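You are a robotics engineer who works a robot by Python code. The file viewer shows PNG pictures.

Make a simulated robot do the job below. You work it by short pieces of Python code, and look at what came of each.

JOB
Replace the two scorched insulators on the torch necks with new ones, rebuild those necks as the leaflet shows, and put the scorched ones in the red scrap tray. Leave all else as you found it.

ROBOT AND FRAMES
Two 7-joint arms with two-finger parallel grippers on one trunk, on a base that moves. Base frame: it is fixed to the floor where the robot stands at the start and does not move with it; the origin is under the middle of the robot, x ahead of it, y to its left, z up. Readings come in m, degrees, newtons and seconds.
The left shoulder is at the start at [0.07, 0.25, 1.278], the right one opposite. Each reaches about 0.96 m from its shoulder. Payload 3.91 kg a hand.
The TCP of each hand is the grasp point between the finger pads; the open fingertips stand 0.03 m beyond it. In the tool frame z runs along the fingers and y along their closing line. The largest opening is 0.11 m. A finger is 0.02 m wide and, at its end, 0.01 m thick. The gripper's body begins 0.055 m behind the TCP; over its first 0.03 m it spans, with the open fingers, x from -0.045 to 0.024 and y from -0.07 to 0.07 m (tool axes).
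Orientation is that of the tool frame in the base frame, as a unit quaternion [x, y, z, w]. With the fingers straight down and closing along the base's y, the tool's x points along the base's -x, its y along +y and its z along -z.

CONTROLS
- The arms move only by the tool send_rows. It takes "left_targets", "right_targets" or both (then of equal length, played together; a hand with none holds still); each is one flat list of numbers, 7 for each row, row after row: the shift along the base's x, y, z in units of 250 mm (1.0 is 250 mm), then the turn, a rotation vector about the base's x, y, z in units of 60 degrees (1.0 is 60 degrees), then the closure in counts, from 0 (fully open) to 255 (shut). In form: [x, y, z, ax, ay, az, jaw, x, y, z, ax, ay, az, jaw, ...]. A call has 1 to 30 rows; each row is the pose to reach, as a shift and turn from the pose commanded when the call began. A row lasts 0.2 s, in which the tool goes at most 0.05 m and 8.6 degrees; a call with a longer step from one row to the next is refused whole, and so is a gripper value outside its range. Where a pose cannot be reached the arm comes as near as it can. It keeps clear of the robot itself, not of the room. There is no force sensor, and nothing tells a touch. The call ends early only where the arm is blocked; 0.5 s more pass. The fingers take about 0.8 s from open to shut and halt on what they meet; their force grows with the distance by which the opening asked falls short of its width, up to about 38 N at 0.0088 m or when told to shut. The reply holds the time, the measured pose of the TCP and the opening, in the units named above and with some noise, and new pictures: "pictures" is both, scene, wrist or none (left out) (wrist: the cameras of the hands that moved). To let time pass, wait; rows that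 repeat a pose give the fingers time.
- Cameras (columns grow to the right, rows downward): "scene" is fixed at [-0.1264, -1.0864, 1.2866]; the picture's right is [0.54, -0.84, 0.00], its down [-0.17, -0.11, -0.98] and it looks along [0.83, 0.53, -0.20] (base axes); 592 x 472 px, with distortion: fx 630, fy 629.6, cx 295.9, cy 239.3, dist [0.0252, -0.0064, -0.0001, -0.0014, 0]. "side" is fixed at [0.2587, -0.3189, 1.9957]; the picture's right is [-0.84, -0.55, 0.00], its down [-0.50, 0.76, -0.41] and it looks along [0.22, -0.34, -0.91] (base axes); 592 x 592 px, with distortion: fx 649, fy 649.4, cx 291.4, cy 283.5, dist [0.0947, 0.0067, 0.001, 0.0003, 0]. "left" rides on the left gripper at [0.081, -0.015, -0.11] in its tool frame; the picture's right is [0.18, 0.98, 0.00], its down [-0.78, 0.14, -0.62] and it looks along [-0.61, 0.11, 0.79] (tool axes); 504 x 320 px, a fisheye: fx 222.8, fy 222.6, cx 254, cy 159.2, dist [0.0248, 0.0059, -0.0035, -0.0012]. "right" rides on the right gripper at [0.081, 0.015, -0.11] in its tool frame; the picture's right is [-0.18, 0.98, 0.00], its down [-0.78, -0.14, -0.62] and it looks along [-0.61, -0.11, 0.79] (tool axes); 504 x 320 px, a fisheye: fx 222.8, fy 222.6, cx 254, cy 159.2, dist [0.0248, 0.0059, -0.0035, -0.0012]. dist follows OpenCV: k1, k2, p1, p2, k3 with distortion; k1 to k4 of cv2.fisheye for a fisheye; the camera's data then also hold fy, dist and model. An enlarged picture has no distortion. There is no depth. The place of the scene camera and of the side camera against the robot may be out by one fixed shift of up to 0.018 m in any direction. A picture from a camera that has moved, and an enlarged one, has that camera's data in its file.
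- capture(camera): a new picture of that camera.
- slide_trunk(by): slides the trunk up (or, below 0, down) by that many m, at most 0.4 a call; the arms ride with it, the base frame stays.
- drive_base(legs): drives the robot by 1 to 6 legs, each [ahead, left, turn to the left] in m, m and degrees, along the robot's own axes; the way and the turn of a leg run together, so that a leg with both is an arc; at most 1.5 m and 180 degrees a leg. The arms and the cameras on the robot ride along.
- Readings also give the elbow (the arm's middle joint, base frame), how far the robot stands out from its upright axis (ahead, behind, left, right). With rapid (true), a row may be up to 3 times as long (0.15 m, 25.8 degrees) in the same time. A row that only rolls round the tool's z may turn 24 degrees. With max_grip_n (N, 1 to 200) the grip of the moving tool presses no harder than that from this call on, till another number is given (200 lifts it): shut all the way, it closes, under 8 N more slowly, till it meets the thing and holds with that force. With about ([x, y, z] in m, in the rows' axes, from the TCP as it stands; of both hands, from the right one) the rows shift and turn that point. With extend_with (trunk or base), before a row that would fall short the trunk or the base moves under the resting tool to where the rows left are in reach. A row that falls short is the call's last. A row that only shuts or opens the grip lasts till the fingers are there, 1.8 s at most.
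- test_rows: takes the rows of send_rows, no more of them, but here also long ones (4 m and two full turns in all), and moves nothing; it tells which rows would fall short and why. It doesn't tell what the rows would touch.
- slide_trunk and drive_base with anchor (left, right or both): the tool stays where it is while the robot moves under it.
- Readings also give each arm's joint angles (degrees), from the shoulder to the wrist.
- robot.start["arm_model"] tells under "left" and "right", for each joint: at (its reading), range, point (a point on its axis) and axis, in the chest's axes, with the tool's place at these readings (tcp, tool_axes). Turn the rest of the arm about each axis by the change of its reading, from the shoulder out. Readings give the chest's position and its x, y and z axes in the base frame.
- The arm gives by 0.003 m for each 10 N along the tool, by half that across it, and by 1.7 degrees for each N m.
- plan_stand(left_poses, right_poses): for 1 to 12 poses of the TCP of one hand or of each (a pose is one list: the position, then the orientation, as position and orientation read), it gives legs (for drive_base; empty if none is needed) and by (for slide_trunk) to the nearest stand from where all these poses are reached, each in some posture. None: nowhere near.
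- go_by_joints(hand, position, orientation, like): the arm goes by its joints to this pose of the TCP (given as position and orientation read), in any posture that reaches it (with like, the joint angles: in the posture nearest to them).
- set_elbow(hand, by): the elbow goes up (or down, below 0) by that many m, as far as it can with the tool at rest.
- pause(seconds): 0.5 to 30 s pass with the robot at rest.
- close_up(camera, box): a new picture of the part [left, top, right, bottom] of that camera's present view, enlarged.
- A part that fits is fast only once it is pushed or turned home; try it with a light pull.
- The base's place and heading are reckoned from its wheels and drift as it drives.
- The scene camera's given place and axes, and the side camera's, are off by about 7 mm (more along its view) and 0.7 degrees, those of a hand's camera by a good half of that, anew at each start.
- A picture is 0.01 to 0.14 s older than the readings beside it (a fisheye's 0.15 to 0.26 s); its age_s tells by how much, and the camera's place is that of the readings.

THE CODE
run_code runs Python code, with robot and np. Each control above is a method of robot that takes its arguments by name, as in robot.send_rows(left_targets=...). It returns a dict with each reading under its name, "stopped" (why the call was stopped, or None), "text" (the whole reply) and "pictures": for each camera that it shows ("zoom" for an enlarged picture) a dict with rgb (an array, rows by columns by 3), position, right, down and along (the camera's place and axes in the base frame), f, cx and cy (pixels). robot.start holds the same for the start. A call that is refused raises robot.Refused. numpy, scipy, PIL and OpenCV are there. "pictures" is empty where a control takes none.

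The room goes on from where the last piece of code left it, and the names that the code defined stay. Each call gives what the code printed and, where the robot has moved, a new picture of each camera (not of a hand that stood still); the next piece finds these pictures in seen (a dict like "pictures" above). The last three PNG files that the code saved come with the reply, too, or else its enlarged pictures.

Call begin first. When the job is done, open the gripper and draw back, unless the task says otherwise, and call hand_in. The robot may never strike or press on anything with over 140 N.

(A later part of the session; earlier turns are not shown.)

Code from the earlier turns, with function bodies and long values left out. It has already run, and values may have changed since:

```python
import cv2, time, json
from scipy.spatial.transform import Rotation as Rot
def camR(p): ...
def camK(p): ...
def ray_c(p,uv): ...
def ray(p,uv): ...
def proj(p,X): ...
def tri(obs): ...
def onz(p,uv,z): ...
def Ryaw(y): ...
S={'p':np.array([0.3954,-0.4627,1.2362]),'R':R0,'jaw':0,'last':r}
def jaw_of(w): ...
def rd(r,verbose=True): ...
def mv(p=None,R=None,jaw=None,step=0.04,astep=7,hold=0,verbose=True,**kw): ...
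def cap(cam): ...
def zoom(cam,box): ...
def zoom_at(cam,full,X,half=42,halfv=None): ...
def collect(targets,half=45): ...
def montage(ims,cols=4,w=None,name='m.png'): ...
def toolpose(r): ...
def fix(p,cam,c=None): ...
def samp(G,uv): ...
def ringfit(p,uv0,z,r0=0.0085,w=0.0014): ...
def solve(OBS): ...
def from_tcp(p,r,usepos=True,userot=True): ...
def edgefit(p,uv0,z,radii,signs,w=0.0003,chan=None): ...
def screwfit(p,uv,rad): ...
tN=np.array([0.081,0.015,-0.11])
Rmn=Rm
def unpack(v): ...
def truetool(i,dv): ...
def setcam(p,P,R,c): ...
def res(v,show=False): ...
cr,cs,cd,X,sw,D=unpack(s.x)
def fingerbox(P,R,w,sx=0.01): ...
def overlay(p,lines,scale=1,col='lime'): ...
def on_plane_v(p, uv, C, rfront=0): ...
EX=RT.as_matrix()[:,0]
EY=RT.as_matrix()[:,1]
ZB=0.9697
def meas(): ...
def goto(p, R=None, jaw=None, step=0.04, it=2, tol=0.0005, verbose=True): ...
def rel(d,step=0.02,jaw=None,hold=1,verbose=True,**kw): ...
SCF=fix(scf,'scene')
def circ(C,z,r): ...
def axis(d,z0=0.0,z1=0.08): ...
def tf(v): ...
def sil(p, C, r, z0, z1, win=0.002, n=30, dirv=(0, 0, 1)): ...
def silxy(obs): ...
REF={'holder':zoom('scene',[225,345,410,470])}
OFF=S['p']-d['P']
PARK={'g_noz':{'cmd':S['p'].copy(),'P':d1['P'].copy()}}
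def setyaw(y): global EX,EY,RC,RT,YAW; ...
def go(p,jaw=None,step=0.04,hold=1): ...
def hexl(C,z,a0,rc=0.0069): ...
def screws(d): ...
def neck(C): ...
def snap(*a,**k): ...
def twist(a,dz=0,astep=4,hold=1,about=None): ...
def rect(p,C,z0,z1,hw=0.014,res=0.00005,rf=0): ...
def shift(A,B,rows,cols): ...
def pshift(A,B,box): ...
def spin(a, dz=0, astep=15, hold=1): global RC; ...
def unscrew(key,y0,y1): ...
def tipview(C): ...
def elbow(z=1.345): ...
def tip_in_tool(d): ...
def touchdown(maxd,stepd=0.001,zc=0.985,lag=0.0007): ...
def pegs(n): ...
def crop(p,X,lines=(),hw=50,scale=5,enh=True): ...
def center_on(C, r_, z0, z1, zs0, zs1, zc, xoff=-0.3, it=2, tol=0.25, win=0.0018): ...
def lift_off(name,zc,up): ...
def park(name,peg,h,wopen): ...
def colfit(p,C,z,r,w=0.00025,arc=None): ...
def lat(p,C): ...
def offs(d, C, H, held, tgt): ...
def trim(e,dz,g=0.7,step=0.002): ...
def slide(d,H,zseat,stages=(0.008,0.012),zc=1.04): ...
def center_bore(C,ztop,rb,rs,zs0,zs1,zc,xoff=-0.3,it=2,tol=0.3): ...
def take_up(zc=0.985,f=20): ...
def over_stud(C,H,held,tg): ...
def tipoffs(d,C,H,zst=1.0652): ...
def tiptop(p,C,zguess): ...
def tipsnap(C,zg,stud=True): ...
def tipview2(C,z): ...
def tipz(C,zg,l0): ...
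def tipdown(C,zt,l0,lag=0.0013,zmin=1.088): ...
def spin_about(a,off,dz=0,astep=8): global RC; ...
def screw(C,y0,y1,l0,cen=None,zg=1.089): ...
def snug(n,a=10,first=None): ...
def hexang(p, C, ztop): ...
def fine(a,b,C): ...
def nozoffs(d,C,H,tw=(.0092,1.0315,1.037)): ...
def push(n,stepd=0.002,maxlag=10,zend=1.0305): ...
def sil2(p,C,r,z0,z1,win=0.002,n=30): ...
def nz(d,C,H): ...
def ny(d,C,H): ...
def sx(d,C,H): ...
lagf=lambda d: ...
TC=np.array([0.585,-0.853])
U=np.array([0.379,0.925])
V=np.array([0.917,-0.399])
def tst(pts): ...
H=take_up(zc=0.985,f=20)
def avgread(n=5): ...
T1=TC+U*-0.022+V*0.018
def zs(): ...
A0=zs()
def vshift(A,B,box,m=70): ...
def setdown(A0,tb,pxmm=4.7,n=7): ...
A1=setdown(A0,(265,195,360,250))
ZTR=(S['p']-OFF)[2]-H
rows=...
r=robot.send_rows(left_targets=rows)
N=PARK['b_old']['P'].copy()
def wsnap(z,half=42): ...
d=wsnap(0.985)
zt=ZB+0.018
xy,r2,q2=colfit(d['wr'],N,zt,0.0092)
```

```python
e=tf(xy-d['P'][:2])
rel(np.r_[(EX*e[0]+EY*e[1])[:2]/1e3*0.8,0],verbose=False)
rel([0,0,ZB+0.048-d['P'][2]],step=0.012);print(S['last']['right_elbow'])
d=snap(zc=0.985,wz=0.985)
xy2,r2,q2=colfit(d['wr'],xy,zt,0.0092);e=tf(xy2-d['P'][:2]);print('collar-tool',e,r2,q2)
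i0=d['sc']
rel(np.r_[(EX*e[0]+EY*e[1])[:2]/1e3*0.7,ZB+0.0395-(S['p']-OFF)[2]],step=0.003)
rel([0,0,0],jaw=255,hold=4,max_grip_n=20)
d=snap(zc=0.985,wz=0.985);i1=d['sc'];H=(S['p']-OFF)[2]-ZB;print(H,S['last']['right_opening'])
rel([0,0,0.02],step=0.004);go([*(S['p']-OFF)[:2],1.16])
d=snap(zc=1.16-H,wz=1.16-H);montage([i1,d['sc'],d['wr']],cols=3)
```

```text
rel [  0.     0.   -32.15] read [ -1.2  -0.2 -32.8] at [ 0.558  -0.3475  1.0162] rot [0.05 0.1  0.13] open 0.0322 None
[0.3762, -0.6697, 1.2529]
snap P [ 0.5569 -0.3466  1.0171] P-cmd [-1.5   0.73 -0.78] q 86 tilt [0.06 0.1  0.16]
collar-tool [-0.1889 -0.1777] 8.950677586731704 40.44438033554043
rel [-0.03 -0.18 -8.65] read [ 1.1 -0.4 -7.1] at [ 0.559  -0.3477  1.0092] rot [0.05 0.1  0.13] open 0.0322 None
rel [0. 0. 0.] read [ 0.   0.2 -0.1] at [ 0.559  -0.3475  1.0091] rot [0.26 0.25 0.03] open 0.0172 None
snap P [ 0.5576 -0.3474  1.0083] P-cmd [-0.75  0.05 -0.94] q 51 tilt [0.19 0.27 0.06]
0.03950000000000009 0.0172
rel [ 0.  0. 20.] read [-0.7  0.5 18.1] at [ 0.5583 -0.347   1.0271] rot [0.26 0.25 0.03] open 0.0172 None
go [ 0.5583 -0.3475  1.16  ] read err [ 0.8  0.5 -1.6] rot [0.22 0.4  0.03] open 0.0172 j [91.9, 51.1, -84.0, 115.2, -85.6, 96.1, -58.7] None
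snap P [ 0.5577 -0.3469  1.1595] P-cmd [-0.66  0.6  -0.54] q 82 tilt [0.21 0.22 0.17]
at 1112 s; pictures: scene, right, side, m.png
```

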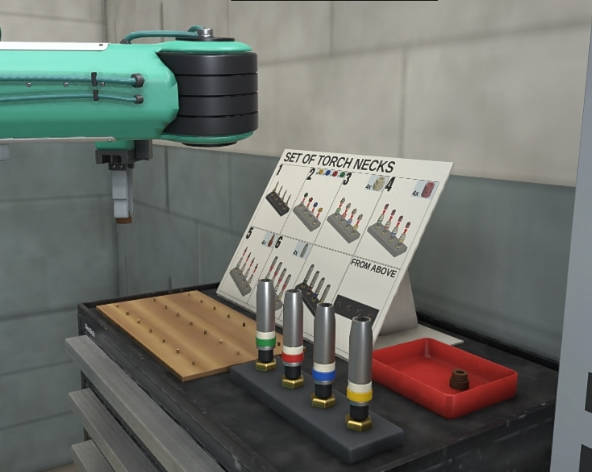

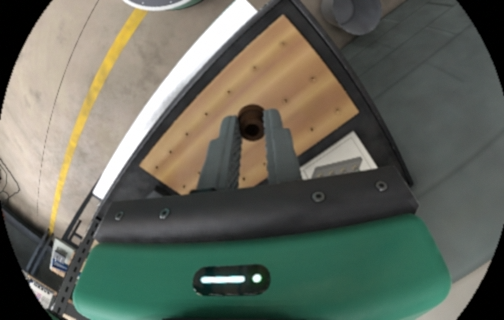

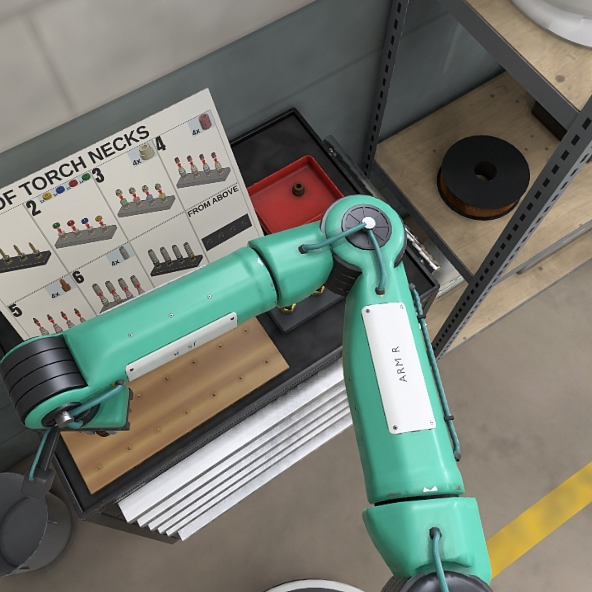

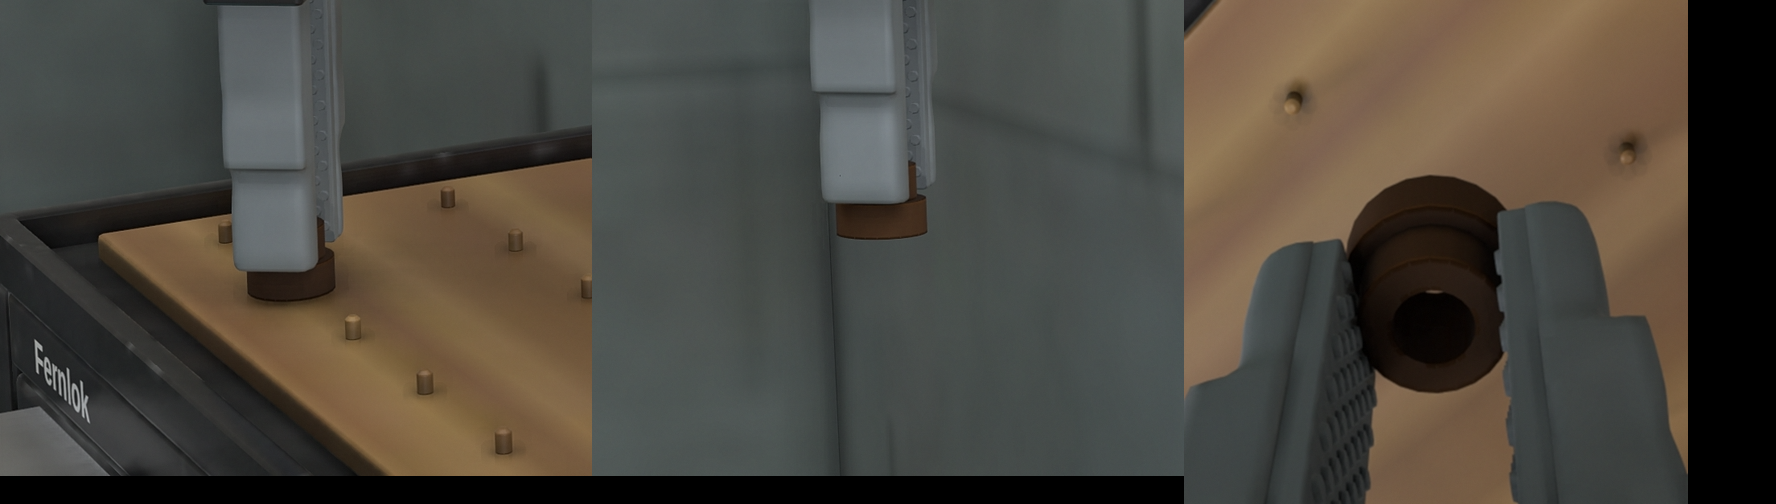

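```python
T2=TC+U*-0.016+V*-0.017
go([0.53,-0.60,1.16]);go([0.53,-0.80,1.16]);print(S['last']['right_elbow'])
go([T2[0],T2[1],1.16]);go([T2[0],T2[1],1.06],step=0.02);print(S['last']['right_elbow'])
go([T2[0],T2[1],0.972+H],step=0.01);print(S['last']['right_elbow'])
u=proj(SCF,[T2[0],T2[1],1.0])[0];box=[u[0]-49,u[1]-39,u[0]+49,u[1]+40]
A0=zs();montage([A0],cols=1)
```

```text
go [ 0.53 -0.6   1.16] read err [-0.2 -0.5 -1.2] rot [ 0.1  -0.05  0.13] open 0.0172 j [88.1, 80.5, -80.6, 110.0, -87.9, 97.0, -93.4] None
go [ 0.53 -0.8   1.16] read err [-0.7  0.3 -1. ] rot [0.05 0.1  0.13] open 0.0172 j [84.8, 86.1, -77.1, 84.8, -91.1, 97.3, -124.5] None
[0.1536, -0.7694, 1.3036]
go [ 0.5633 -0.861   1.16  ] read err [-0.   0.7 -2.6] rot [ 0.1  -0.05  0.13] open 0.0172 j [85.1, 79.3, -75.9, 67.3, -94.5, 98.0, -135.5] None
go [ 0.5633 -0.861   1.06  ] read err [-0.7 -1.1 -2.2] rot [ 0.1  -0.05  0.13] open 0.0172 j [74.6, 79.1, -78.8, 66.8, -91.1, 85.0, -135.6] None
[0.2048, -0.7592, 1.2816]
go [ 0.5633 -0.861   1.0115] read err [ 1.  -1.2 -1.1] rot [ 0.1  -0.05  0.13] open 0.0172 j [69.8, 77.9, -80.0, 65.2, -89.7, 79.2, -136.1] None
[0.2106, -0.7579, 1.269]
at 1120 s; pictures: scene, right, side, m.png
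```

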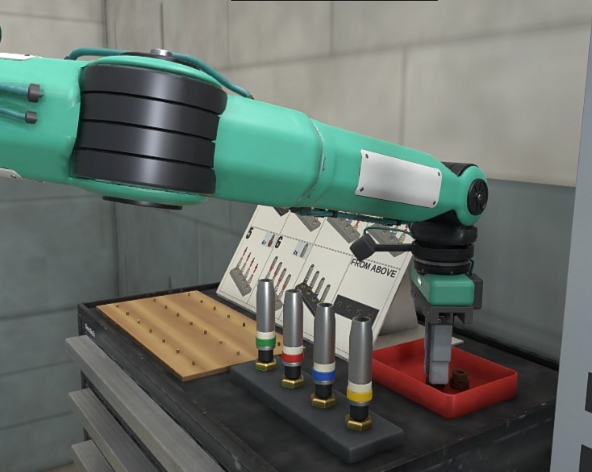

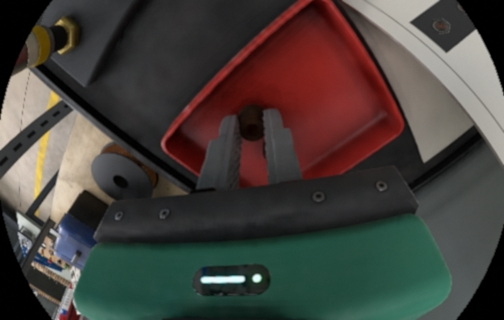

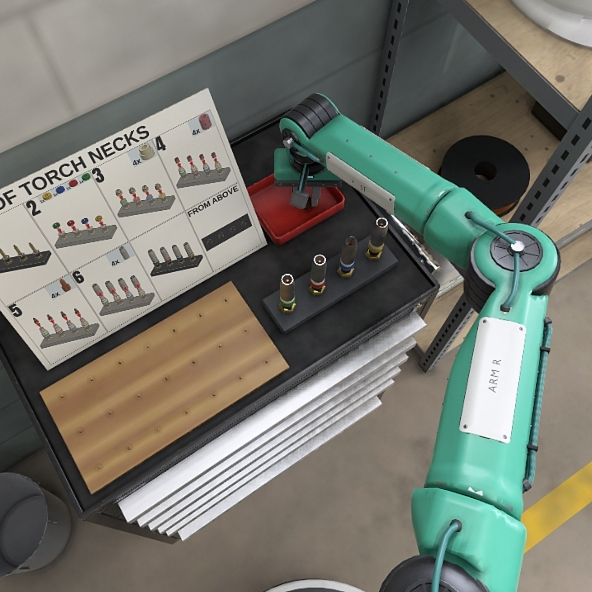

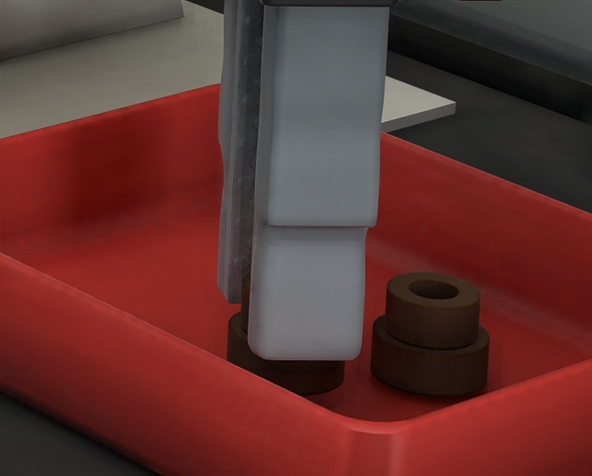

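```python
A1=setdown(A0,(265,200,360,255),pxmm=4.85,n=6)
lagnow=(0.972-((S['p']-OFF)[2]-H))*1e3-vshift(A0,A1,(265,200,360,255))[1]/4.85;print('lag',lagnow)
rel([0,0,max(0,lagnow-0.4)/1e3],verbose=False)
rel([0,0,0],jaw=jaw_of(0.030),hold=3)
rel([0,0,0.03],step=0.008);go([T2[0],T2[1],1.17],step=0.03)
A2=zs();montage([A1,A2],cols=2)
```

```text
1.5 (np.int64(-5), np.int64(7), 0.987) moved mm 1.44 lag 0.06
3.0 (np.int64(-4), np.int64(14), 0.989) moved mm 2.89 lag 0.11
4.5 (np.int64(-3), np.int64(22), 0.98) moved mm 4.54 lag -0.04
6.0 (np.int64(-4), np.int64(31), 0.985) moved mm 6.39 lag -0.39
7.5 (np.int64(-6), np.int64(32), 0.981) moved mm 6.6 lag 0.9
9.0 (np.int64(-7), np.int64(32), 0.983) moved mm 6.6 lag 2.4
lag 2.4020618556704436
rel [0. 0. 0.] read [0.9 0.2 0.6] at [ 0.5637 -0.8603  1.0035] rot [0.05 0.1  0.13] open 0.0304 None
rel [ 0.  0. 30.] read [ 0.1  0.1 30. ] at [ 0.5638 -0.8602  1.0335] rot [0.05 0.1  0.13] open 0.0304 None
go [ 0.5633 -0.861   1.17  ] read err [-1.  -0.2 -0.4] rot [0.05 0.1  0.13] open 0.0304 j [82.7, 78.9, -71.1, 67.1, -95.9, 100.1, -135.7] None
at 1133 s; pictures: scene, right, side, m.png
```

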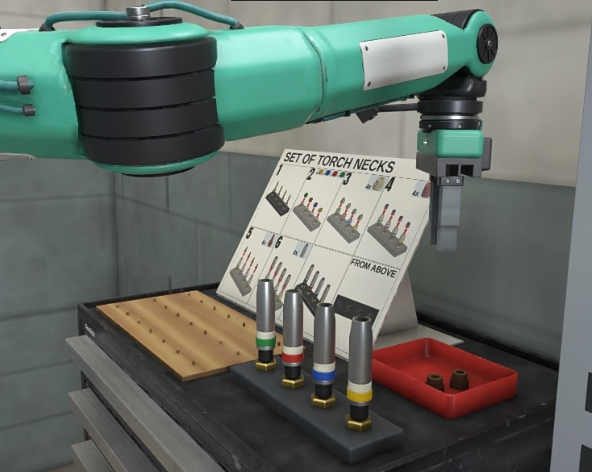

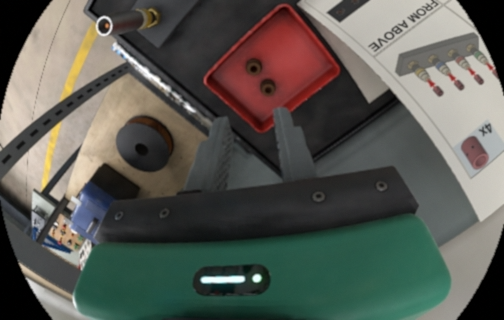

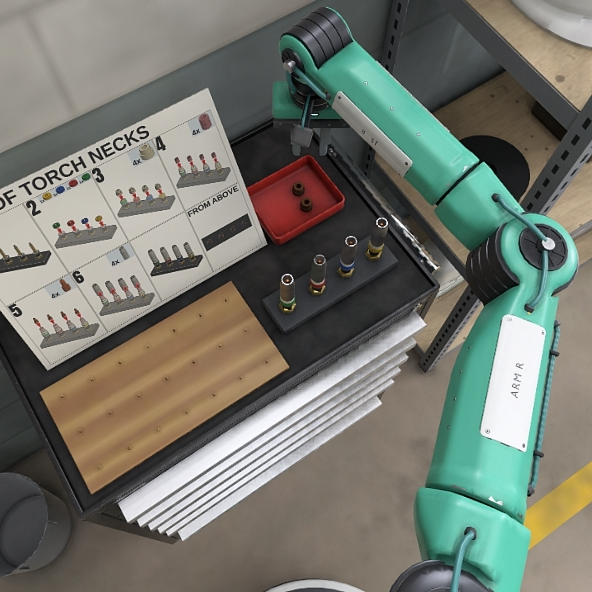

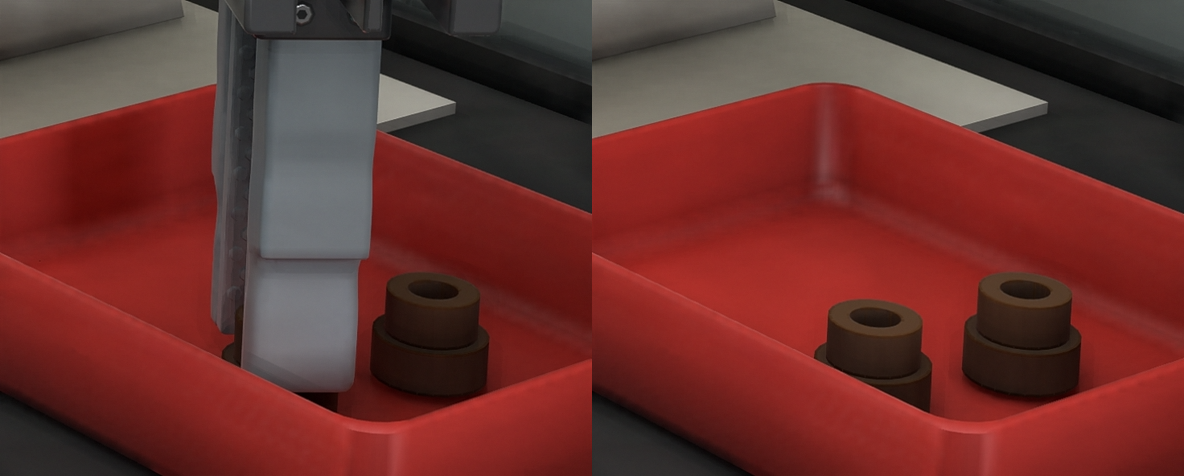

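```python
go([0.52,-0.82,1.20]);go([0.48,-0.62,1.23]);go([0.46,-0.42,1.25],jaw=0,hold=3);print(S['last']['right_elbow'],S['last']['right_opening'])
r=robot.drive_base(legs=[[-0.04,0.12,0]]);print(r['stopped'],r['robot x, y, heading'],r['right_position'],r['left_position']);S['last']=r
robot.pause(seconds=2)
n1=zoom('scene',[225,265,410,440]);n2=zoom('scene',[215,140,470,370])
montage([n1,n2],cols=2,name='a.png')
st=robot.start['pictures'];sc=cap('scene');sd=cap('side')
montage([st['scene'],sc,st['side'],sd],cols=2,name='b.png')
print(pshift(REF['holder'],zoom('scene',[225,345,410,470]),(150,250,450,380)))
```

```text
go [ 0.52 -0.82  1.2 ] read err [-0.3  0.6 -0.7] rot [0.05 0.1  0.13] open 0.0304 j [83.1, 86.0, -69.1, 81.9, -92.5, 103.6, -127.6] None
go [ 0.48 -0.62  1.23] read err [ 0.4  0.  -1.4] rot [0.05 0.1  0.13] open 0.0304 j [82.6, 86.0, -63.4, 113.6, -82.7, 107.6, -94.4] None
go [ 0.46 -0.42  1.25] read err [-0.6  0.  -1.1] rot [0.05 0.1  0.13] open 0.1101 j [86.0, 64.3, -60.1, 128.1, -74.5, 111.5, -56.7] None
[0.3011, -0.7241, 1.2987] 0.1101
None [0.0016, 0.001, 0.2] [0.4203, -0.296, 1.2504] [0.5007, 0.1113, 1.235]
(np.float64(0.0), np.float64(0.0), 0.997)
at 1143 s; pictures: scene, right, left, side, a.png, b.png
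```

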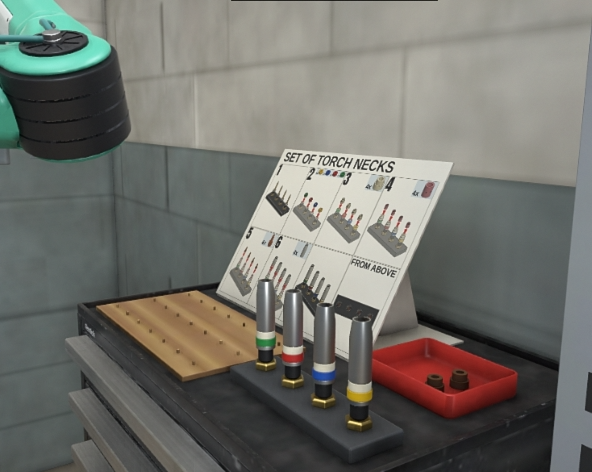

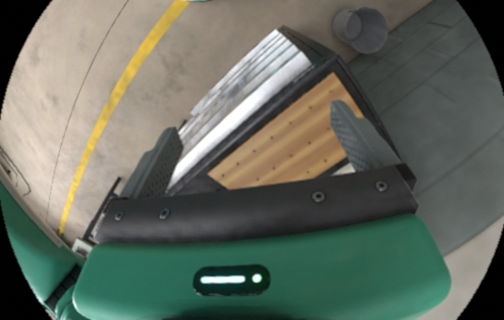

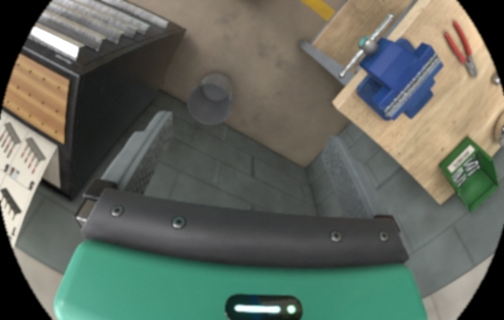

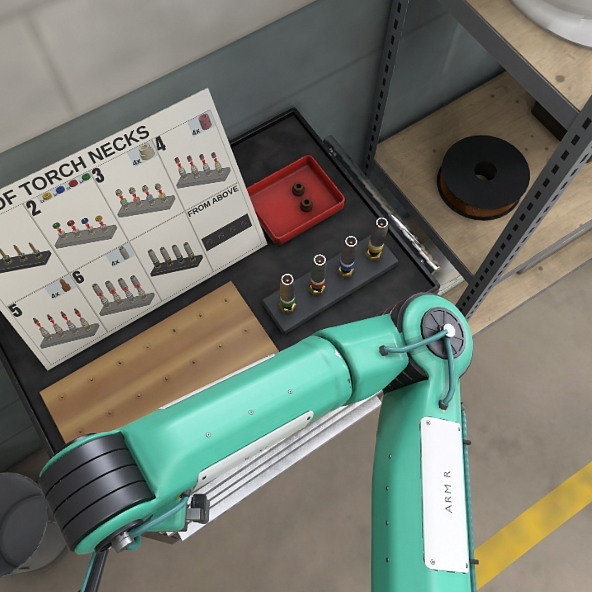

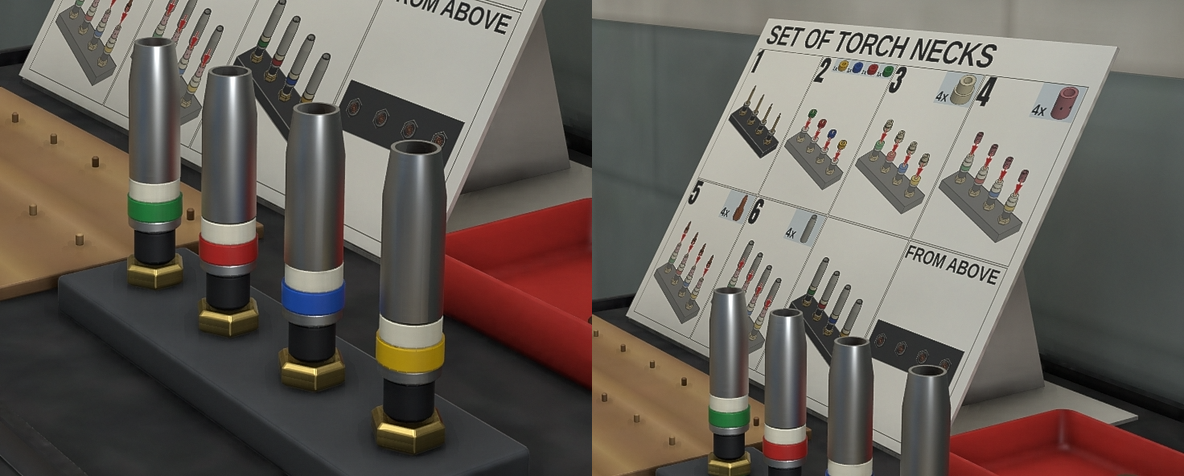

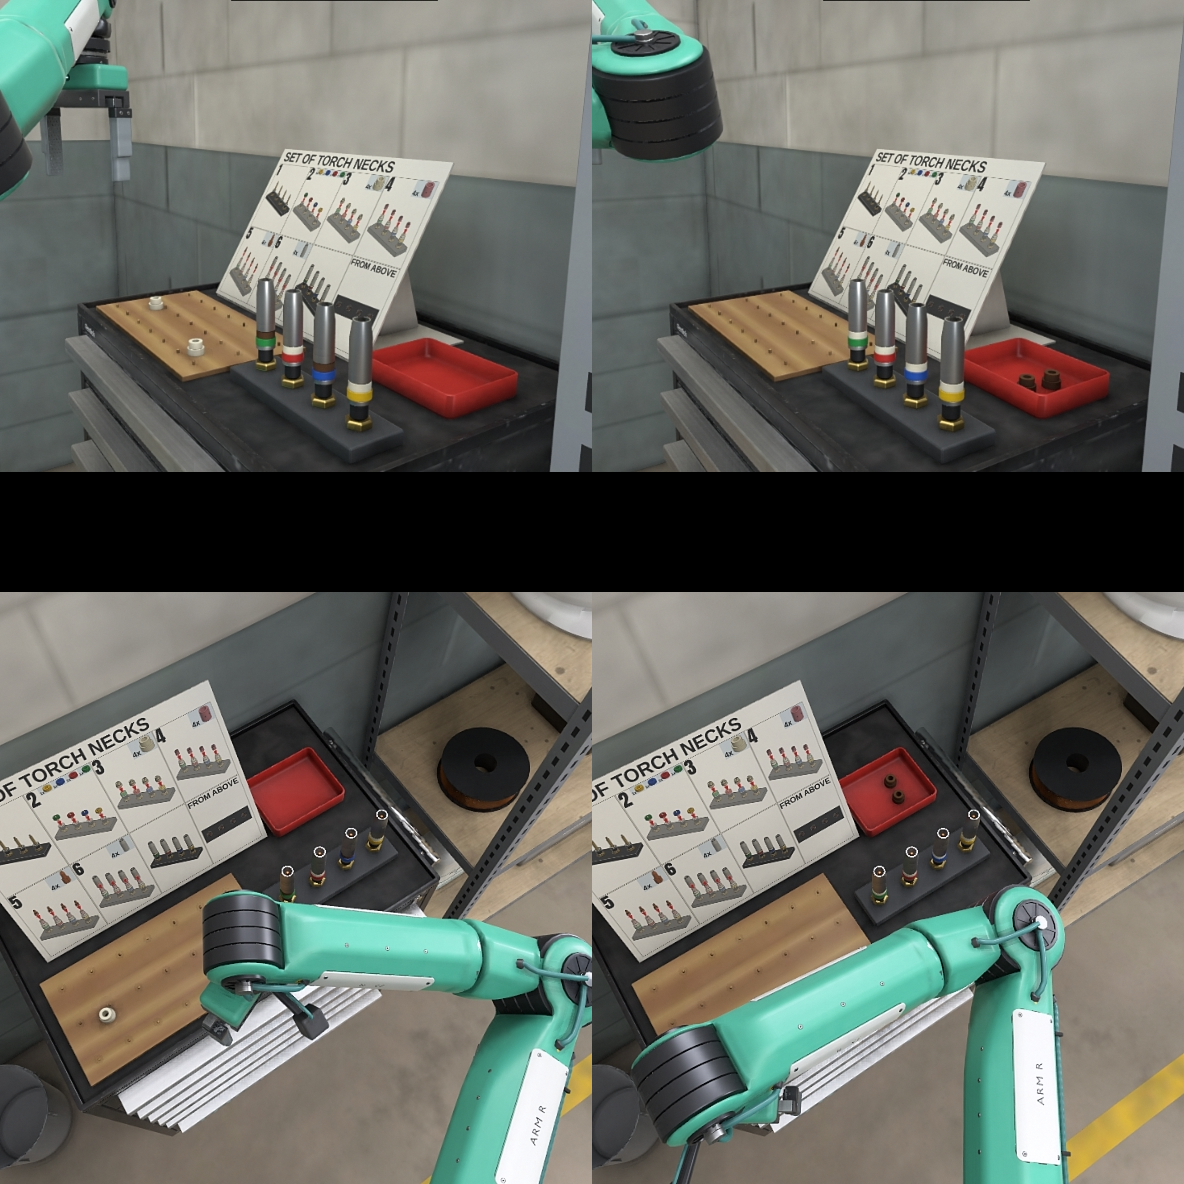

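Request:
hand_in()

```text
Handed in.
```

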